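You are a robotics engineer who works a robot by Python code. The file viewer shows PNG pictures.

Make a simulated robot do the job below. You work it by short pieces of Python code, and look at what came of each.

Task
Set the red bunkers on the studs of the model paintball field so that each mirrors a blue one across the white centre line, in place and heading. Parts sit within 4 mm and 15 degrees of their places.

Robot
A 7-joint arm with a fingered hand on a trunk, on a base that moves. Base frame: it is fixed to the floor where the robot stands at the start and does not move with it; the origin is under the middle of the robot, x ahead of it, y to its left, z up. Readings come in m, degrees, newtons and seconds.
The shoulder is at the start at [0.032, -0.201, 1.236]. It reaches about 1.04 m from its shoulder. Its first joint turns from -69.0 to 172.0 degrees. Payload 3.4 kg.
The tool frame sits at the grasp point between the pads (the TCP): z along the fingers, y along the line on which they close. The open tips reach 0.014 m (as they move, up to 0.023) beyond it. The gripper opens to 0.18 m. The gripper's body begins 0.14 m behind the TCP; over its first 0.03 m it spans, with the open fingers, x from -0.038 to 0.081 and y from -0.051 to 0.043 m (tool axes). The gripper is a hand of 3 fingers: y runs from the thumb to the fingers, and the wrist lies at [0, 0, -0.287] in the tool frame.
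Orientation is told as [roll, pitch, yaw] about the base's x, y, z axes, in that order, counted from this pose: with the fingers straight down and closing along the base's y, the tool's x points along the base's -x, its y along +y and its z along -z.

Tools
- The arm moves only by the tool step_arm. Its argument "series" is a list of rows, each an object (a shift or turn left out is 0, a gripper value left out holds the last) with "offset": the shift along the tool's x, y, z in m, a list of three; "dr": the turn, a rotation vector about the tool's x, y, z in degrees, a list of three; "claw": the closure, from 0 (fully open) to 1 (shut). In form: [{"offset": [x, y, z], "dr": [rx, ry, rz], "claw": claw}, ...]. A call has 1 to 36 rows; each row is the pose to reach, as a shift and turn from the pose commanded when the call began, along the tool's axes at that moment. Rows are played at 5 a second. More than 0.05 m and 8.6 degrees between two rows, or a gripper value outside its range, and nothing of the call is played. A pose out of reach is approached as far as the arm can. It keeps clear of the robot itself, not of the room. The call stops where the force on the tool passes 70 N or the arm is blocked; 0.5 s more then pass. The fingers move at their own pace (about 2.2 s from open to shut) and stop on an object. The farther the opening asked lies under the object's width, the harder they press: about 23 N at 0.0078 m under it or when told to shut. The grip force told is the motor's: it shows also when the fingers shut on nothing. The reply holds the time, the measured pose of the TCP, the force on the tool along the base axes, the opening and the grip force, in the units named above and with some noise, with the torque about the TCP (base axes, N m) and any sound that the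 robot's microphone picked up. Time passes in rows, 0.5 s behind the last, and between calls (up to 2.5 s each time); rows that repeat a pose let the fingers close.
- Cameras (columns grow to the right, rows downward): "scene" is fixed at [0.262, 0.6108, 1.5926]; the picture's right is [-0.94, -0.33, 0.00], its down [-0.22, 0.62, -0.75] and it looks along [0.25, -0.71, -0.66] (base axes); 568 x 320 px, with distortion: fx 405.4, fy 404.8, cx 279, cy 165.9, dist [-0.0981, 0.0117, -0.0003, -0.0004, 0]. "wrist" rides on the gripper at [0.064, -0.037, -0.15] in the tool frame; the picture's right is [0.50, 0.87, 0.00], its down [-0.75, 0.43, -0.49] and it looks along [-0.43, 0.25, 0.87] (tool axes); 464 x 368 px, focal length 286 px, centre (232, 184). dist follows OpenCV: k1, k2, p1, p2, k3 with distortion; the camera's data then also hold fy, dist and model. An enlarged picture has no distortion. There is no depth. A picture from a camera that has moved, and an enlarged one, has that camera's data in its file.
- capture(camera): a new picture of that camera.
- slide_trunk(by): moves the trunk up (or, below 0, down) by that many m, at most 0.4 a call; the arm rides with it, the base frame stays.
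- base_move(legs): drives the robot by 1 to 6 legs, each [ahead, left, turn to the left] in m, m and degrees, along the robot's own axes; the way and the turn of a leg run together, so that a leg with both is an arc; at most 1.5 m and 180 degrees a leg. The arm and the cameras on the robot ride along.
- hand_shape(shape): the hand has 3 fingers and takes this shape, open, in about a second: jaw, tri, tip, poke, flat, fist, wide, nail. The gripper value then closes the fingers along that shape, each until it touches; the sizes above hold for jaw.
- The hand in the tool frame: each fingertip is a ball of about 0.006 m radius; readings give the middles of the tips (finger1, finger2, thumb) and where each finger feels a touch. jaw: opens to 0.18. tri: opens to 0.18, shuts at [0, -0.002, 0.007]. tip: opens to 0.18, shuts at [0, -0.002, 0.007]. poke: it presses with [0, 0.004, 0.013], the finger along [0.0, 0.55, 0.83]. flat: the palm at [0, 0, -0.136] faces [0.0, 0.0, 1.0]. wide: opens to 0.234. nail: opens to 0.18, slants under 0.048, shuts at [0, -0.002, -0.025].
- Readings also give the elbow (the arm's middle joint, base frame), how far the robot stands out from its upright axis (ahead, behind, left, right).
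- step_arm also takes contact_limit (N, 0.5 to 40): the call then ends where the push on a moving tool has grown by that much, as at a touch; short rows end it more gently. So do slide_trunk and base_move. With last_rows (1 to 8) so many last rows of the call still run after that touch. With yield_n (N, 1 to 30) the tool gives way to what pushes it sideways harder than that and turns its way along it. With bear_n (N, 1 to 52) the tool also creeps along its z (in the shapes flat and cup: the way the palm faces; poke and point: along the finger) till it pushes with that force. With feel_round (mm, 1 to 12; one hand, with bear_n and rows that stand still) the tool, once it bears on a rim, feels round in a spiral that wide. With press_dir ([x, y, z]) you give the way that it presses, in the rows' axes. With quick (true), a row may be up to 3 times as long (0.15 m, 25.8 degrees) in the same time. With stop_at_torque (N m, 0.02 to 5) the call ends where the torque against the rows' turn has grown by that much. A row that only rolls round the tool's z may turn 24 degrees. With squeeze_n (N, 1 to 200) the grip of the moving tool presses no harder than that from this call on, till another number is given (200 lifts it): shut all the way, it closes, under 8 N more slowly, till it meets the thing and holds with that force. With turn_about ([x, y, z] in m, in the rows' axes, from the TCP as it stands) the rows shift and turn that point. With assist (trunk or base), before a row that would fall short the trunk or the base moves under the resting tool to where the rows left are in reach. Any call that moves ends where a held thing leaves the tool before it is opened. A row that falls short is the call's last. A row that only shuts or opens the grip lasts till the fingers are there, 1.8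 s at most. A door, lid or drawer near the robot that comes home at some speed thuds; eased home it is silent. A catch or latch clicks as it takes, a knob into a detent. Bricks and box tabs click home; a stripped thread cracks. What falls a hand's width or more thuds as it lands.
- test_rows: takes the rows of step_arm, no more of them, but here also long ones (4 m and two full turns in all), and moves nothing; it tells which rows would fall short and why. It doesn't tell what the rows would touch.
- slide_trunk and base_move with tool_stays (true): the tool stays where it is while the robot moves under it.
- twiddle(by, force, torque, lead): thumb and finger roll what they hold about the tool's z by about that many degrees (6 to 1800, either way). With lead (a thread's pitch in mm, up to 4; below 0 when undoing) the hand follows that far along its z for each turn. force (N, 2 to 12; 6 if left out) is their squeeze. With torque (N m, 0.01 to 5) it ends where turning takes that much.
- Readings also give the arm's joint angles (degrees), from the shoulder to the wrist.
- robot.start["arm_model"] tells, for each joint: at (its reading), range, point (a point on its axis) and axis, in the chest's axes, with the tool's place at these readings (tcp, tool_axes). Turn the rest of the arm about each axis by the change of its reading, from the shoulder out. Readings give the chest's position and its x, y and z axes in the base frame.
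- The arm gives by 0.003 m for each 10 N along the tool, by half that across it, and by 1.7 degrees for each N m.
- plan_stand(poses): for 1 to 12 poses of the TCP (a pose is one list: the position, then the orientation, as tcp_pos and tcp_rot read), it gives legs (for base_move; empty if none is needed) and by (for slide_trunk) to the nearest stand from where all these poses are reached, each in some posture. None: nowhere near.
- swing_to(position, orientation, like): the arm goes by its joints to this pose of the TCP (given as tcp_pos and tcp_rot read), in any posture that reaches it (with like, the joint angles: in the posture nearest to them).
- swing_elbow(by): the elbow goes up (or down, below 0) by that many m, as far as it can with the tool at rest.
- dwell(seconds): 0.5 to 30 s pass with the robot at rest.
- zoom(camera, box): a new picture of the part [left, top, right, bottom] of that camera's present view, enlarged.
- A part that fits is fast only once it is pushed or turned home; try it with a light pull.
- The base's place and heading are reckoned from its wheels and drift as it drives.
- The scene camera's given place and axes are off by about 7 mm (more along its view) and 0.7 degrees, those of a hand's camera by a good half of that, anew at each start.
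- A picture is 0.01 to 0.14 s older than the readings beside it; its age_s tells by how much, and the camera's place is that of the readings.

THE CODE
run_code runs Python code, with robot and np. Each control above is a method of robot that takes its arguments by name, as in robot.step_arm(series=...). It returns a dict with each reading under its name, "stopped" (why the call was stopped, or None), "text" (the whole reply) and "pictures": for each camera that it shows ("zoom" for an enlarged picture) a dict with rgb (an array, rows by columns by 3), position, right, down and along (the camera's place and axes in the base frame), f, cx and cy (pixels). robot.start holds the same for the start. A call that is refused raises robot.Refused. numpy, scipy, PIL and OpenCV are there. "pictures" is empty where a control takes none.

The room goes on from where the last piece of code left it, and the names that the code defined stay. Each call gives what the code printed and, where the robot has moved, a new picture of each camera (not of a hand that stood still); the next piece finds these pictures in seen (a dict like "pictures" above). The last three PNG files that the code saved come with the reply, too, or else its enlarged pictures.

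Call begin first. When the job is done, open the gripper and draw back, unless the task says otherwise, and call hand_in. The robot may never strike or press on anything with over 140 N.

Request:
begin()

```text
The code runs in /workdir/runs/start0.
time: 0.0
tcp_pos: [0.3217, -0.4728, 1.0348]
tcp_rot: [-0.1, -0.1, -0.1]
force: [0.5, 0.4, -1.0]
moment: [0.0, 0.0, -0.01]
finger_gap: 0.1798
finger_force: 0.0
shape: jaw
fingertips: [[0.0828, 0.0476, 0.0074], [-0.084, 0.0481, 0.007], [-0.0002, -0.0954, 0.007]]
joint angles: [50.7, 106.5, -43.2, 114.4, -77.8, 91.3, 102.6]
elbow: [-0.0174, -0.5776, 1.3115]
trunk travel left (down, up): [-0.343, 0.2]
robot x, y, heading: [0.0026, -0.0004, 0.2]
stands out: [0.414, 0.257, 0.238, 0.654]
chest position: [0.0139, -0.0084, 1.2357]
chest axes: [[0.9991, 0.0003, -0.0418], [0.0, 1.0, 0.0062], [0.0418, -0.0062, 0.9991]]
at 0 s; pictures: scene, wrist
```

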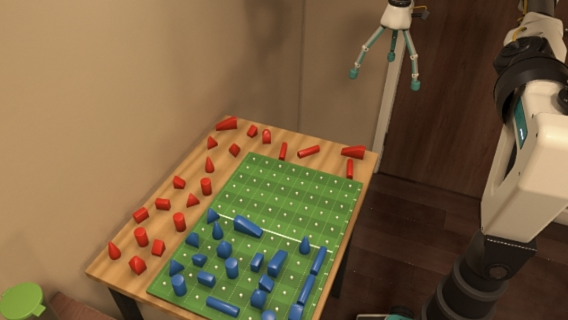

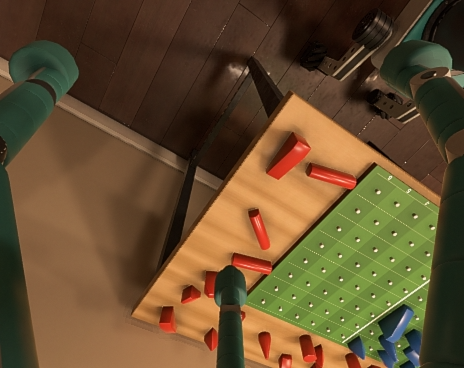

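```python
import numpy as np, cv2
from PIL import Image
print(robot.start.keys())
for k,v in robot.start.items():
    if k not in('pictures',): print(k, v)
for c,p in robot.start['pictures'].items():
    print(c,{k:v for k,v in p.items() if k!='rgb'})
r=robot.zoom(camera='scene',box=[70,100,400,320])
print(r['text'])
print({k:v for k,v in r['pictures']['zoom'].items() if k!='rgb'}, r['pictures']['zoom']['rgb'].shape)
```

```text
dict_keys(['stopped', 'text', 'time', 'tcp_pos', 'tcp_rot', 'force', 'moment', 'finger_gap', 'finger_force', 'shape', 'fingertips', 'joint angles', 'elbow', 'trunk travel left (down, up)', 'robot x, y, heading', 'stands out', 'chest position', 'chest axes', 'pictures', 'arm_model'])
stopped None
text time: 0.0
tcp_pos: [0.3217, -0.4728, 1.0348]
tcp_rot: [-0.1, -0.1, -0.1]
force: [0.5, 0.4, -1.0]
moment: [0.0, 0.0, -0.01]
finger_gap: 0.1798
finger_force: 0.0
shape: jaw
fingertips: [[0.0828, 0.0476, 0.0074], [-0.084, 0.0481, 0.007], [-0.0002, -0.0954, 0.007]]
joint angles: [50.7, 106.5, -43.2, 114.4, -77.8, 91.3, 102.6]
elbow: [-0.0174, -0.5776, 1.3115]
trunk travel left (down, up): [-0.343, 0.2]
robot x, y, heading: [0.0026, -0.0004, 0.2]
stands out: [0.414, 0.257, 0.238, 0.654]
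chest position: [0.0139, -0.0084, 1.2357]
chest axes: [[0.9991, 0.0003, -0.0418], [0.0, 1.0, 0.0062], [0.0418, -0.0062, 0.9991]]
time 0.0
tcp_pos [0.3217, -0.4728, 1.0348]
tcp_rot [-0.1, -0.1, -0.1]
force [0.5, 0.4, -1.0]
moment [0.0, 0.0, -0.01]
finger_gap 0.1798
finger_force 0.0
shape jaw
fingertips [[0.0828, 0.0476, 0.0074], [-0.084, 0.0481, 0.007], [-0.0002, -0.0954, 0.007]]
joint angles [50.7, 106.5, -43.2, 114.4, -77.8, 91.3, 102.6]
elbow [-0.0174, -0.5776, 1.3115]
trunk travel left (down, up) [-0.343, 0.2]
robot x, y, heading [0.0026, -0.0004, 0.2]
stands out [0.414, 0.257, 0.238, 0.654]
chest position [0.0139, -0.0084, 1.2357]
chest axes [[0.9991, 0.0003, -0.0418], [0.0, 1.0, 0.0062], [0.0418, -0.0062, 0.9991]]
arm_model {'at': [50.72, 106.54, -43.19, 114.38, -77.77, 91.28, 102.61], 'range': [[-66.0, 170.0], [-23.0, 147.0], [-147.0, 147.0], [2.0, 144.0], [-164.0, 164.0], [-115.0, 115.0], [-172.0, 172.0]], 'point': [[0.0185, -0.1184, 0.0013], [0.0185, -0.1933, 0.0017], [-0.007, -0.3038, 0.0232], [-0.0354, -0.568, 0.0781], [0.0817, -0.5737, 0.0925], [0.3025, -0.4562, 0.1059], [0.3049, -0.4568, 0.051]], 'axis': [[-0.0003, -1.0, 0.0062], [-0.6322, -0.0046, -0.7748], [-0.2208, -0.9574, 0.1859], [-0.1088, 0.2136, 0.9708], [0.9739, 0.2185, 0.0611], [-0.2176, 0.9758, -0.0208], [0.0425, -0.0119, -0.999]], 'slides': [False, False, False, False, False, False, False], 'tcp': [0.3147, -0.4596, -0.181], 'tool_axes': [[-0.9991, 0.0, -0.0425], [0.0005, 0.9999, -0.0119], [0.0425, -0.0119, -0.999]]}
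scene {'position': array([0.262 , 0.6108, 1.5926]), 'right': array([-0.9425, -0.3341,  0.    ]), 'down': array([-0.2196,  0.6196, -0.7536]), 'along': array([ 0.2518, -0.7103, -0.6574]), 'f': 405.4, 'cx': 279.0, 'cy': 165.9, 'fy': 404.8, 'dist': array([-0.0981,  0.0117, -0.0003, -0.0004,  0.    ]), 'model': 'radial', 'age_s': 0.017}
wrist {'position': array([ 0.2586, -0.5081,  1.1861]), 'right': array([-5.006e-01,  8.657e-01,  2.000e-04]), 'down': array([0.7538, 0.4359, 0.4917]), 'along': array([ 0.4256,  0.2463, -0.8707]), 'f': 286.1, 'cx': 232.0, 'cy': 184.0, 'age_s': 0.029}
1.39 times; it has an f, cx and cy of its own
{'position': array([0.262 , 0.6108, 1.5926]), 'right': array([-0.9425, -0.3341,  0.    ]), 'down': array([-0.2196,  0.6196, -0.7536]), 'along': array([ 0.2518, -0.7103, -0.6574]), 'f': 565.0, 'cx': 349.4, 'cy': 94.5, 'age_s': 0.017} (319, 568, 3)
at 0 s; pictures: 002_zoom.png
```

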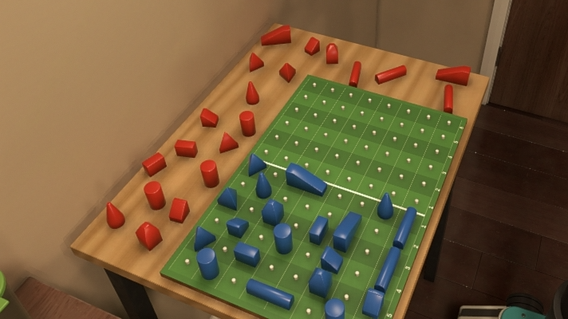

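```python
def sv(name,rgb): Image.fromarray(np.asarray(rgb).astype(np.uint8)).save(name)
def zoomtile(cam,box,nx,ny):
    l,t,r_,b=box
    w=(r_-l)/nx;h=(b-t)/ny
    out=[]
    for j in range(ny):
        row=[]
        for i in range(nx):
            z=robot.zoom(camera=cam,box=[l+i*w,t+j*h,l+(i+1)*w,t+(j+1)*h])['pictures']['zoom']
            row.append(z)
        out.append(row)
    return out
T=zoomtile('scene',[80,104,384,320],3,4)
for row in T:
    print([ (z['rgb'].shape, z['f'],z['cx'],z['cy']) for z in row])
hh=min(z['rgb'].shape[0] for row in T for z in row); ww=min(z['rgb'].shape[1] for row in T for z in row)
big=np.vstack([np.hstack([z['rgb'][:hh,:ww] for z in row]) for row in T])
sv('big.png',big)
```

```text
[((319, 568, 3), 2171.2, 1093.9, 351.1), ((319, 568, 3), 2253.6, 547.4, 355.1), ((319, 568, 3), 2251.6, -20.6, 355.2)]
[((319, 568, 3), 2175.0, 1094.8, 54.1), ((319, 568, 3), 2255.5, 547.4, 52.2), ((319, 568, 3), 2253.6, -20.6, 52.1)]
[((319, 568, 3), 2158.5, 1091.8, -239.3), ((319, 568, 3), 2245.6, 547.5, -249.7), ((319, 568, 3), 2241.7, -20.5, -249.2)]
[((319, 568, 3), 2129.7, 1087.2, -528.9), ((319, 568, 3), 2226.0, 547.2, -550.2), ((319, 568, 3), 2222.2, -20.4, -549.4)]
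at 0 s; pictures: big.png
```

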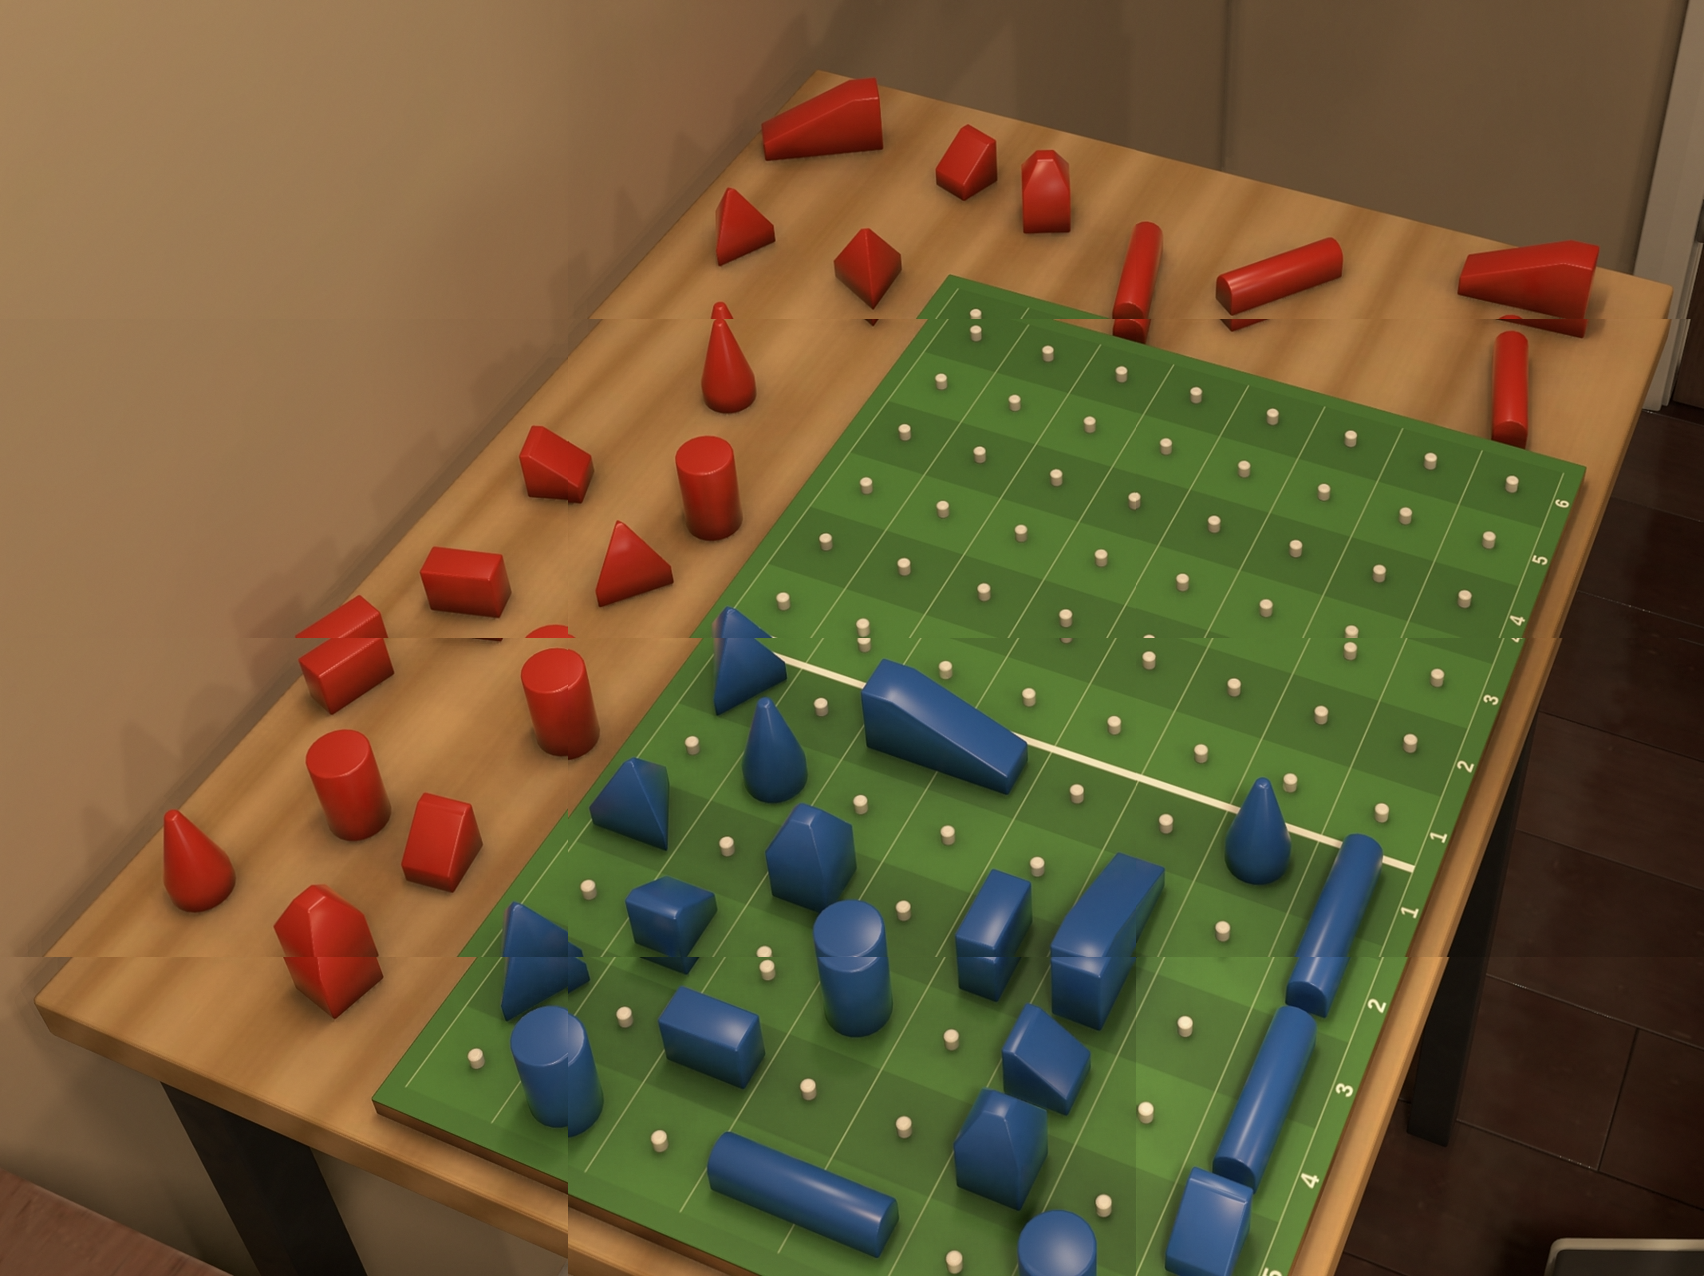

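```python
import time
from scipy.spatial.transform import Rotation as Rot
R0=np.diag([-1.,1,-1])
def rpy2R(r): return Rot.from_euler('xyz',r,degrees=True).as_matrix()@R0
def R2rpy(R): return Rot.from_matrix(R@R0).as_euler('xyz',degrees=True)
def camR(p): 
    M=np.array([p['right'],p['down'],p['along']]).T
    u,s,vt=np.linalg.svd(M); return u@vt
def mosaic(cam,box,scale=4.0):
    """stitch zooms to one pinhole picture"""
    W,H=(568,320) if cam=='scene' else (464,368)
    base=robot.start['pictures'][cam]
    l,t,r_,b=box
    tw,th=W/scale,H/scale
    nx=max(1,int(np.ceil((r_-l-6)/(tw-6)))); ny=max(1,int(np.ceil((b-t-6)/(th-6))))
    xs=np.linspace(l,max(l,r_-tw),nx); ys=np.linspace(t,max(t,b-th),ny)
    zs=[]
    for y in ys:
        for x in xs:
            x=min(max(x,0),W-tw); y=min(max(y,0),H-th)
            zs.append(robot.zoom(camera=cam,box=[float(x),float(y),float(x+tw),float(y+th)])['pictures']['zoom'])
    f=base['f']*scale
    cx=(base['cx']-l)*scale; cy=(base['cy']-t)*scale
    OW,OH=int((r_-l)*scale),int((b-t)*scale)
    acc=np.zeros((OH,OW,3),np.float32); wt=np.zeros((OH,OW),np.float32)
    for z in zs:
        s=f/z['f']
        M=np.array([[s,0,cx-s*z['cx']+0.5*(s-1)*0],[0,s,cy-s*z['cy']]])
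        h,w=z['rgb'].shape[:2]
        m=np.minimum.outer(np.minimum(np.arange(h),np.arange(h)[::-1]),np.minimum(np.arange(w),np.arange(w)[::-1])).astype(np.float32)+0.01
        mw=cv2.warpAffine(m,M,(OW,OH))
        acc+=cv2.warpAffine(z['rgb'].astype(np.float32),M,(OW,OH),borderMode=cv2.BORDER_REPLICATE)*mw[...,None]; wt+=mw
    rgb=(acc/np.maximum(wt,1e-6)[...,None]).clip(0,255).astype(np.uint8)
    z=zs[0]
    return dict(rgb=rgb,f=f,cx=cx,cy=cy,position=np.array(z['position']),right=z['right'],down=z['down'],along=z['along'])
t0=time.time()
S0=mosaic('scene',[70,100,390,320],5)
print(time.time()-t0)
t0=time.time()
W0=mosaic('wrist',[120,80,464,368],4)
print(time.time()-t0)
sv('s0.png',S0['rgb']); sv('w0.png',W0['rgb'])
```

```text
6.032869338989258
6.1828107833862305
at 0 s; pictures: s0.png, w0.png
```

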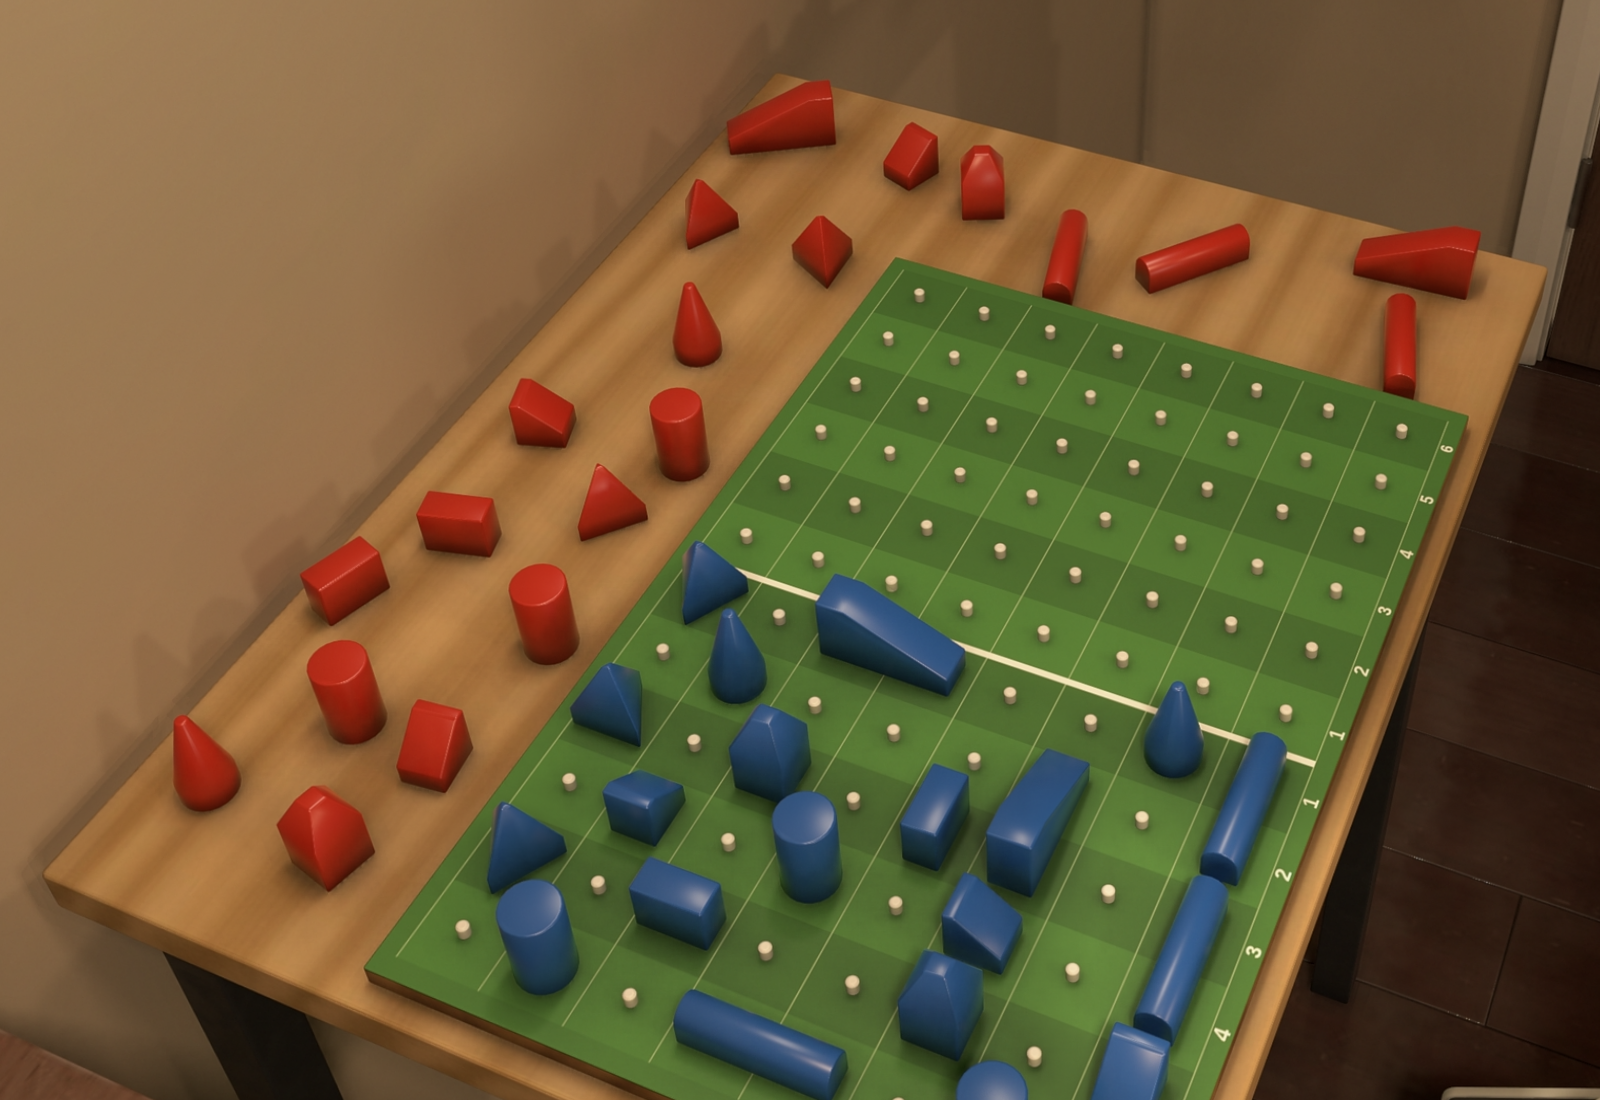

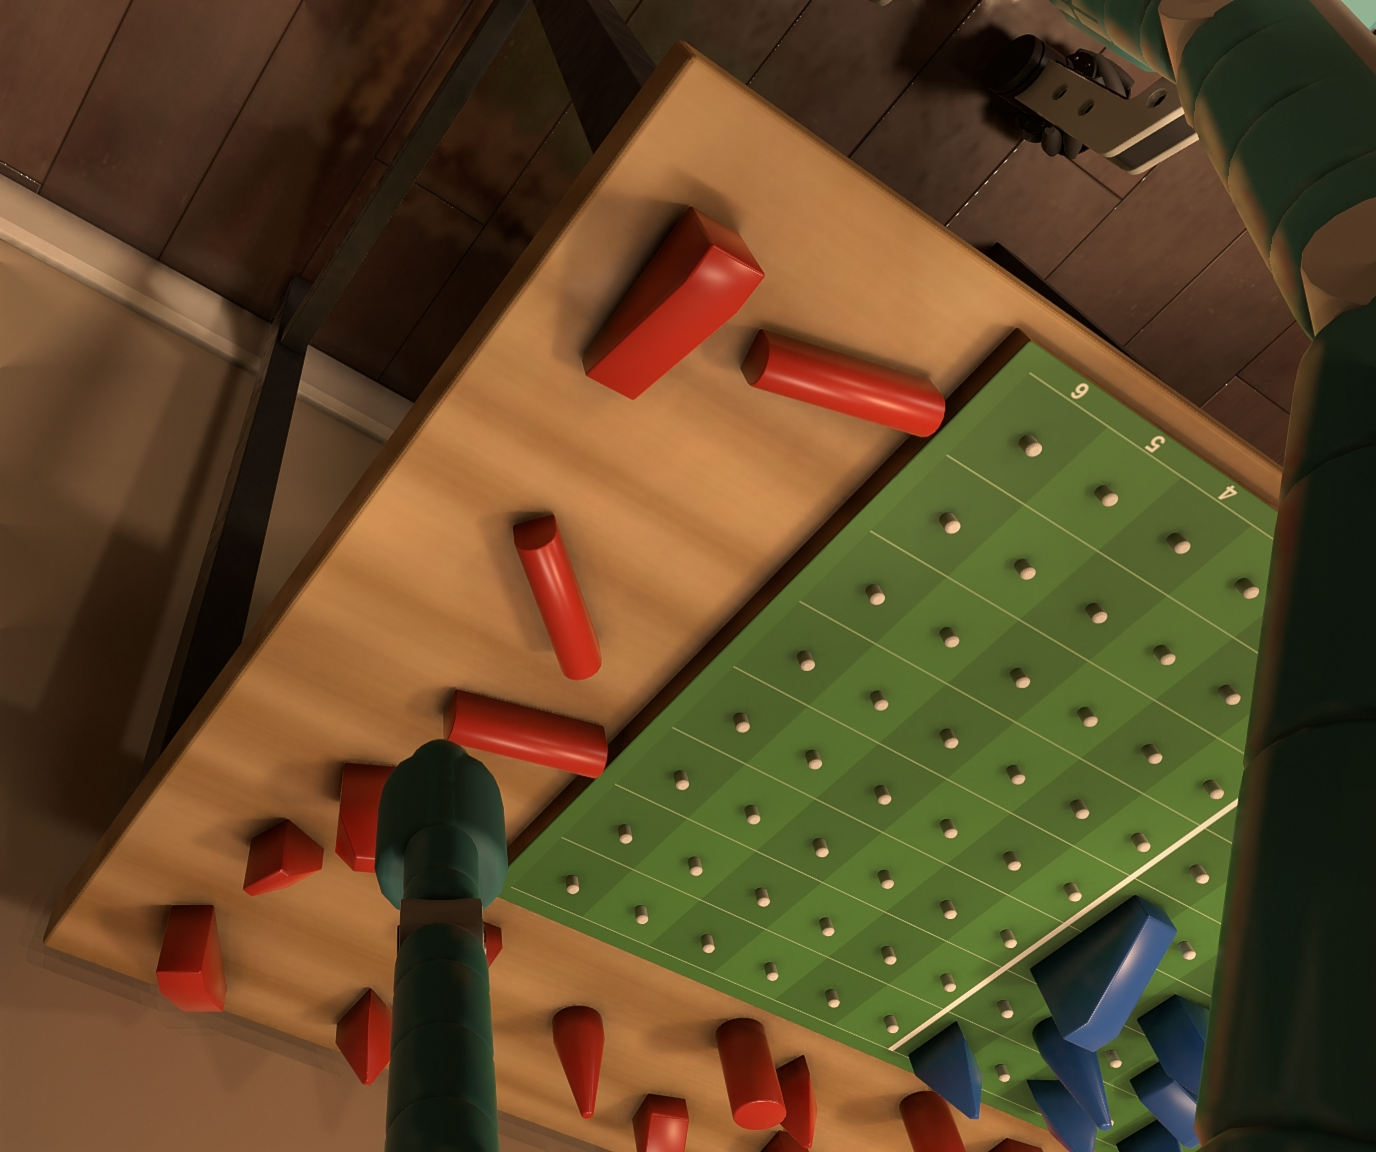

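```python
def ray(p,uv):
    d=camR(p)@np.array([(uv[0]-p['cx'])/p['f'],(uv[1]-p['cy'])/p['f'],1.]); return np.array(p['position']),d/np.linalg.norm(d)
def tri(obs):
    A=np.zeros((3,3));b=np.zeros(3)
    for p,uv in obs:
        o,d=ray(p,uv); M=np.eye(3)-np.outer(d,d); A+=M;b+=M@o
    X=np.linalg.solve(A,b)
    e=[np.linalg.norm(np.cross(X-ray(p,uv)[0],ray(p,uv)[1])) for p,uv in obs]
    return X,np.round(e,4)
def onz(p,uv,z):
    o,d=ray(p,uv); return o+d*(z-o[2])/d[2]
def proj(p,X):
    X=np.atleast_2d(X); c=(X-np.array(p['position']))@camR(p)
    return np.c_[p['cx']+p['f']*c[:,0]/c[:,2],p['cy']+p['f']*c[:,1]/c[:,2]]
np.set_printoptions(precision=4,suppress=True,linewidth=160)
for n,a,b in [('A6',(1402,429),(1033,448)),('H6',(919,293),(572,886)),('H1',(746,534),(892,1026)),('tcorner',(1546,268),(693,52)),('tc2',(778,74),(46,940)),('fc',(1468,416),(1030,340))]:
    print(n,*tri([(S0,a),(W0,b)]))
```

```text
A6 [ 0.3426 -0.2093  0.8211] [0.0027 0.0027]
H6 [ 0.6343 -0.2246  0.8221] [0.0037 0.0037]
H1 [ 0.6452 -0.0163  0.8205] [0.0045 0.0045]
tcorner [ 0.2908 -0.3988  0.8031] [0.0029 0.0029]
tc2 [ 0.8221 -0.4251  0.8062] [0.0038 0.0038]
fc [ 0.3109 -0.2381  0.8154] [0.0026 0.0026]
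at 0 s; pictures: none, as the robot has not moved
```

```python
from scipy.spatial.transform import Slerp
cur=dict(robot.start)
LOG=[]
def upd(r):
    global cur
    if 'tcp_pos' in r: cur=r
    return r
def pose(r=None):
    r=r or cur
    return np.array(r['tcp_pos'],float),rpy2R(r['tcp_rot'])
def Rdown(yaw,roll=0,pitch=0): return rpy2R([roll,pitch,yaw])
def mkrows(wps,step=0.03,dstep=6.,claw=None,hold=0,start=None):
    p0,Rs=start if start is not None else pose()
    rows=[]; pp,Rp=p0,Rs
    for p,R in wps:
        p=np.array(p,float); R=Rp if R is None else R
        rv=Rot.from_matrix(Rp.T@R).as_rotvec()
        n=int(max(1,np.ceil(np.linalg.norm(p-pp)/step),np.ceil(np.degrees(np.linalg.norm(rv))/dstep)))
        for i in range(1,n+1):
            q=pp+(p-pp)*i/n; Rq=Rp@Rot.from_rotvec(rv*i/n).as_matrix()
            row={'offset':[float(x) for x in Rs.T@(q-p0)],'dr':[float(x) for x in Rot.from_matrix(Rs.T@Rq).as_rotvec(degrees=True)]}
            if claw is not None: row['claw']=float(claw)
            rows.append(row)
        pp,Rp=p,R
    rows+= [dict(rows[-1]) for _ in range(hold)]
    return rows
def brief(r):
    return f"t={r['time']} p={np.round(r['tcp_pos'],4).tolist()} rot={r['tcp_rot']} F={r['force']} gap={r['finger_gap']} ff={r['finger_force']} stopped={r['stopped']}"
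def move(p,R=None,claw=None,step=0.03,dstep=6.,hold=0,verbose=True,**kw):
    rows=mkrows([(p,R)],step,dstep,claw,hold)
    while len(rows)>36:
        r=upd(robot.step_arm(series=rows[:30],**kw))
        if r['stopped']: print('STOP',brief(r)); return r
        rows=mkrows([(p,R)],step,dstep,claw,hold)
    r=upd(robot.step_arm(series=rows,**kw))
    if verbose or r['stopped']: print(brief(r))
    return r
for tgt in [(0.45,-0.1,1.0),(0.75,0.3,0.83),(0.75,-0.38,0.83),(0.35,0.2,1.0)]:
  for yaw in [0,90,-90,179]:
    rows=mkrows([(tgt,Rdown(yaw))],step=0.2,dstep=30)
    print(tgt,yaw,robot.test_rows(series=rows)['text'])
```

```text
(0.45, -0.1, 1.0) 0 every row is in reach
fingertips at the last pose, as now bent (base frame): [[0.365, -0.05, 0.995], [0.531, -0.05, 0.995], [0.449, -0.194, 0.995]]
(0.45, -0.1, 1.0) 90 every row is in reach
fingertips at the last pose, as now bent (base frame): [[0.401, -0.181, 0.995], [0.4, -0.015, 0.995], [0.544, -0.098, 0.995]]
(0.45, -0.1, 1.0) -90 would fall short: row 2, 3 (row 2: joint 2, 7 at its end (1 is at the shoulder); short by 0.021 m and 5.0 degrees; another posture of the arm reaches the last pose; with assist the robot looks for a place from which the rows are in reach)
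fingertips at the last pose, as now bent (base frame): [[0.496, -0.015, 0.995], [0.497, -0.181, 0.995], [0.352, -0.098, 0.995]]
(0.45, -0.1, 1.0) 179 every row is in reach
fingertips at the last pose, as now bent (base frame): [[0.531, -0.147, 0.995], [0.365, -0.145, 0.995], [0.45, -0.002, 0.995]]
(0.75, 0.3, 0.83) 0 would fall short: row 5 (row 5: joint 2, 4 at its end (1 is at the shoulder); short by 0.16 m and 0.0 degrees; no clear posture reaches the last pose from here; it does with the base 0.071 m ahead and 0.071 to the left and the trunk moved by -0.3; with assist the robot looks for a place from which the rows are in reach)
fingertips at the last pose, as now bent (base frame): [[0.665, 0.35, 0.826], [0.831, 0.351, 0.825], [0.748, 0.206, 0.825]]
(0.75, 0.3, 0.83) 90 would fall short: row 5 (row 5: joint 2, 4 at its end (1 is at the shoulder); short by 0.16 m and 16.0 degrees; no clear posture reaches the last pose from here; it does with the base 0.071 m ahead and 0.071 to the left and the trunk moved by -0.3; with assist the robot looks for a place from which the rows are in reach)
fingertips at the last pose, as now bent (base frame): [[0.7, 0.219, 0.825], [0.699, 0.385, 0.826], [0.844, 0.303, 0.825]]
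(0.75, 0.3, 0.83) -90 would fall short: row 3, 4, 5 (row 3: joint 3, 7 at its end (1 is at the shoulder); short by 0.135 m and 14.0 degrees; no clear posture reaches the last pose from here; it does with the base 0.071 m ahead and 0.071 to the left and the trunk moved by -0.3; with assist the robot looks for a place from which the rows are in reach)
fingertips at the last pose, as now bent (base frame): [[0.795, 0.386, 0.825], [0.796, 0.22, 0.825], [0.652, 0.302, 0.826]]
(0.75, 0.3, 0.83) 179 would fall short: row 5, 6 (row 5: joint 2, 4 at its end (1 is at the shoulder); short by 0.007 m and 1.0 degrees; no clear posture reaches the last pose from here; it does with the base 0.071 m ahead and 0.071 to the left and the trunk moved by -0.3; with assist the robot looks for a place from which the rows are in reach)
fingertips at the last pose, as now bent (base frame): [[0.83, 0.253, 0.825], [0.664, 0.256, 0.825], [0.749, 0.398, 0.826]]
(0.75, -0.38, 0.83) 0 every row is in reach
fingertips at the last pose, as now bent (base frame): [[0.666, -0.33, 0.825], [0.832, -0.329, 0.825], [0.749, -0.474, 0.825]]
(0.75, -0.38, 0.83) 90 every row is in reach
fingertips at the last pose, as now bent (base frame): [[0.701, -0.461, 0.825], [0.701, -0.295, 0.825], [0.845, -0.377, 0.825]]
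(0.75, -0.38, 0.83) -90 every row is in reach
fingertips at the last pose, as now bent (base frame): [[0.797, -0.294, 0.825], [0.797, -0.46, 0.825], [0.653, -0.378, 0.825]]
(0.75, -0.38, 0.83) 179 every row is in reach
fingertips at the last pose, as now bent (base frame): [[0.831, -0.427, 0.825], [0.665, -0.424, 0.825], [0.75, -0.282, 0.825]]
(0.35, 0.2, 1.0) 0 every row is in reach
fingertips at the last pose, as now bent (base frame): [[0.265, 0.249, 0.996], [0.431, 0.25, 0.996], [0.348, 0.106, 0.996]]
(0.35, 0.2, 1.0) 90 every row is in reach
fingertips at the last pose, as now bent (base frame): [[0.3, 0.119, 0.996], [0.3, 0.285, 0.996], [0.444, 0.202, 0.996]]
(0.35, 0.2, 1.0) -90 would fall short: row 2, 3, 4 (row 2: joint 2, 7 at its end (1 is at the shoulder); short by 0.049 m and 7.0 degrees; another posture of the arm reaches the last pose; with assist the robot looks for a place from which the rows are in reach)
fingertips at the last pose, as now bent (base frame): [[0.396, 0.285, 0.996], [0.396, 0.119, 0.996], [0.252, 0.201, 0.996]]
(0.35, 0.2, 1.0) 179 every row is in reach
fingertips at the last pose, as now bent (base frame): [[0.43, 0.152, 0.996], [0.264, 0.155, 0.996], [0.35, 0.298, 0.996]]
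at 0 s; pictures: scene, wrist
```

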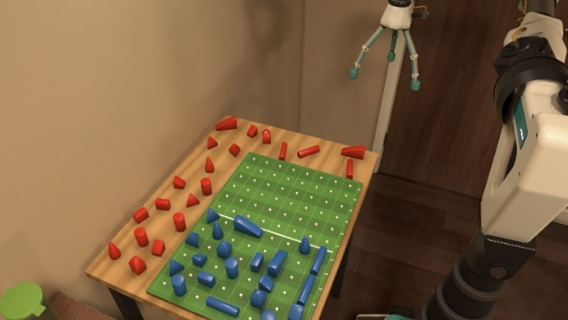

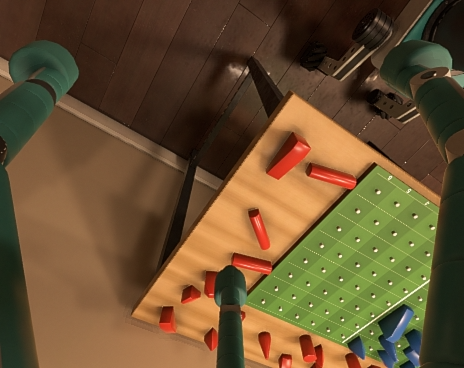

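```python
VIEWS=[]
def look(box=(40,20,440,368),scale=3.5,name=None):
    r=robot.dwell(seconds=0.5); upd(r)
    m=mosaic('wrist',list(box),scale)
    m['tcp']=pose(); m['q']=cur['joint angles']; m['base']=cur['robot x, y, heading']; m['gap']=cur['finger_gap']
    VIEWS.append(m)
    if name: sv(name,m['rgb'])
    return m
r=move((0.45,-0.2,1.0),Rdown(0))
print(r['text'])
m=look(name='v0.png')
print(cur['text'])
```

```text
t=3.6 p=[0.4486, -0.1985, 1.0034] rot=[0.0, 0.0, -0.1] F=[0.6, -0.4, -1.1] gap=0.1798 ff=0.1 stopped=None
time: 3.6
tcp_pos: [0.4486, -0.1985, 1.0034]
tcp_rot: [0.0, 0.0, -0.1]
force: [0.6, -0.4, -1.1]
moment: [-0.03, -0.02, 0.03]
finger_gap: 0.1798
finger_force: 0.1
shape: jaw
fingertips: [[0.0828, 0.0476, 0.0074], [-0.084, 0.0481, 0.007], [-0.0002, -0.0954, 0.007]]
joint angles: [82.7, 54.3, -68.9, 111.0, -90.7, 104.5, 145.6]
elbow: [0.2794, -0.4968, 1.2066]
joints allow a turn about the tool's z of: [20.0, -310.0]
trunk travel left (down, up): [-0.343, 0.2]
robot x, y, heading: [0.0026, -0.0004, 0.2]
stands out: [0.557, 0.255, 0.238, 0.582]
chest position: [0.0157, -0.0061, 1.2354]
chest axes: [[0.999, 0.0002, -0.0438], [0.0, 1.0, 0.0047], [0.0438, -0.0047, 0.999]]
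time: 4.1
tcp_pos: [0.4485, -0.1984, 1.0036]
tcp_rot: [0.0, 0.0, -0.1]
force: [0.0, -0.3, 0.2]
mean force: [-0.12, -0.25, 0.12]
moment: [0.04, 0.0, 0.0]
finger_gap: 0.1798
finger_force: 0.2
shape: jaw
fingertips: [[0.0828, 0.0476, 0.0074], [-0.084, 0.0481, 0.007], [-0.0002, -0.0954, 0.007]]
joint angles: [82.7, 54.2, -68.9, 111.0, -90.7, 104.5, 145.6]
elbow: [0.2794, -0.4968, 1.2066]
trunk travel left (down, up): [-0.343, 0.2]
robot x, y, heading: [0.0026, -0.0004, 0.2]
stands out: [0.557, 0.255, 0.238, 0.582]
chest position: [0.0157, -0.0061, 1.2354]
chest axes: [[0.999, 0.0002, -0.0438], [0.0, 1.0, 0.0047], [0.0438, -0.0047, 0.999]]
at 4 s; pictures: scene, wrist, v0.png
```

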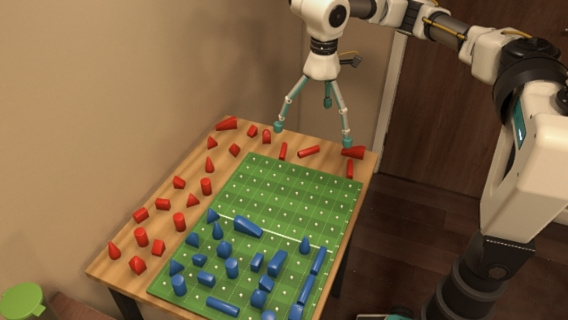

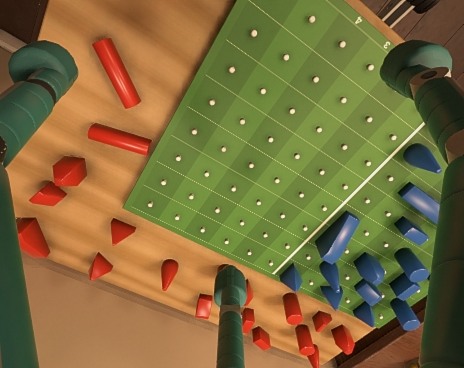

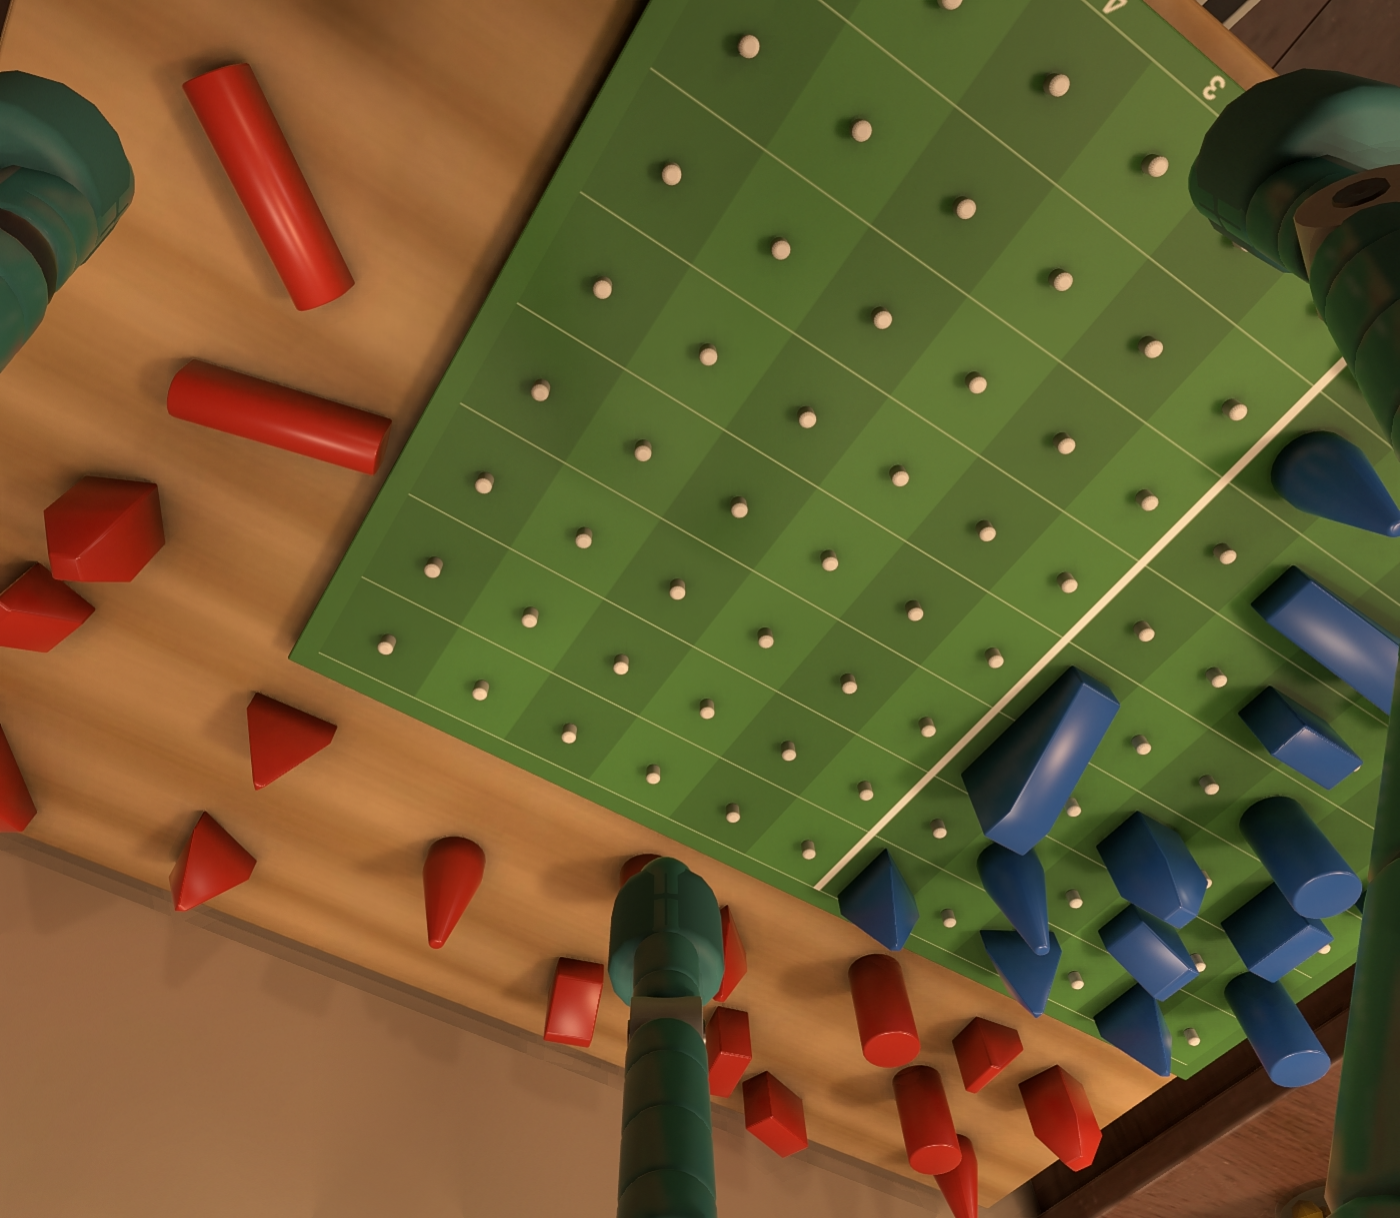

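```python
def goto(p,R=None,claw=None,tol=0.0005,**kw):
    r=move(p,R,claw,verbose=False,**kw)
    for i in range(2):
        if r['stopped']: break
        pp,RR=pose()
        if np.linalg.norm(pp-np.array(p))>tol or (R is not None and np.degrees(np.linalg.norm(Rot.from_matrix(RR.T@R).as_rotvec()))>0.3):
            r=move(p,R,verbose=False,hold=1)
        else: break
    print(brief(r), 'q',r['joint angles'])
    return r
goto((0.45,-0.12,0.97),Rdown(60)); look(name='v1.png')
goto((0.52,-0.12,0.97),Rdown(130)); look(name='v2.png')
goto((0.55,-0.02,0.97),Rdown(180)); look(name='v3.png')
```

```text
t=8.9 p=[0.4495, -0.1198, 0.9691] rot=[-0.1, -0.1, 59.9] F=[0.1, -0.7, -0.4] gap=0.1798 ff=0.1 stopped=None q [81.9, 43.9, -73.0, 110.3, -94.3, 101.7, 95.0]
t=13.5 p=[0.5192, -0.1209, 0.9695] rot=[0.1, 0.2, 130.3] F=[0.8, -0.9, 0.1] gap=0.1798 ff=0.0 stopped=None q [84.0, 39.6, -74.7, 96.6, -95.7, 100.7, 15.5]
t=17.5 p=[0.5505, -0.0186, 0.9703] rot=[0.1, 0.4, -180.0] F=[0.5, 0.3, -0.2] gap=0.1798 ff=0.1 stopped=None q [86.5, 24.9, -77.5, 85.1, -96.9, 99.4, -31.1]
at 18 s; pictures: scene, wrist, v1.png, v2.png, v3.png
```

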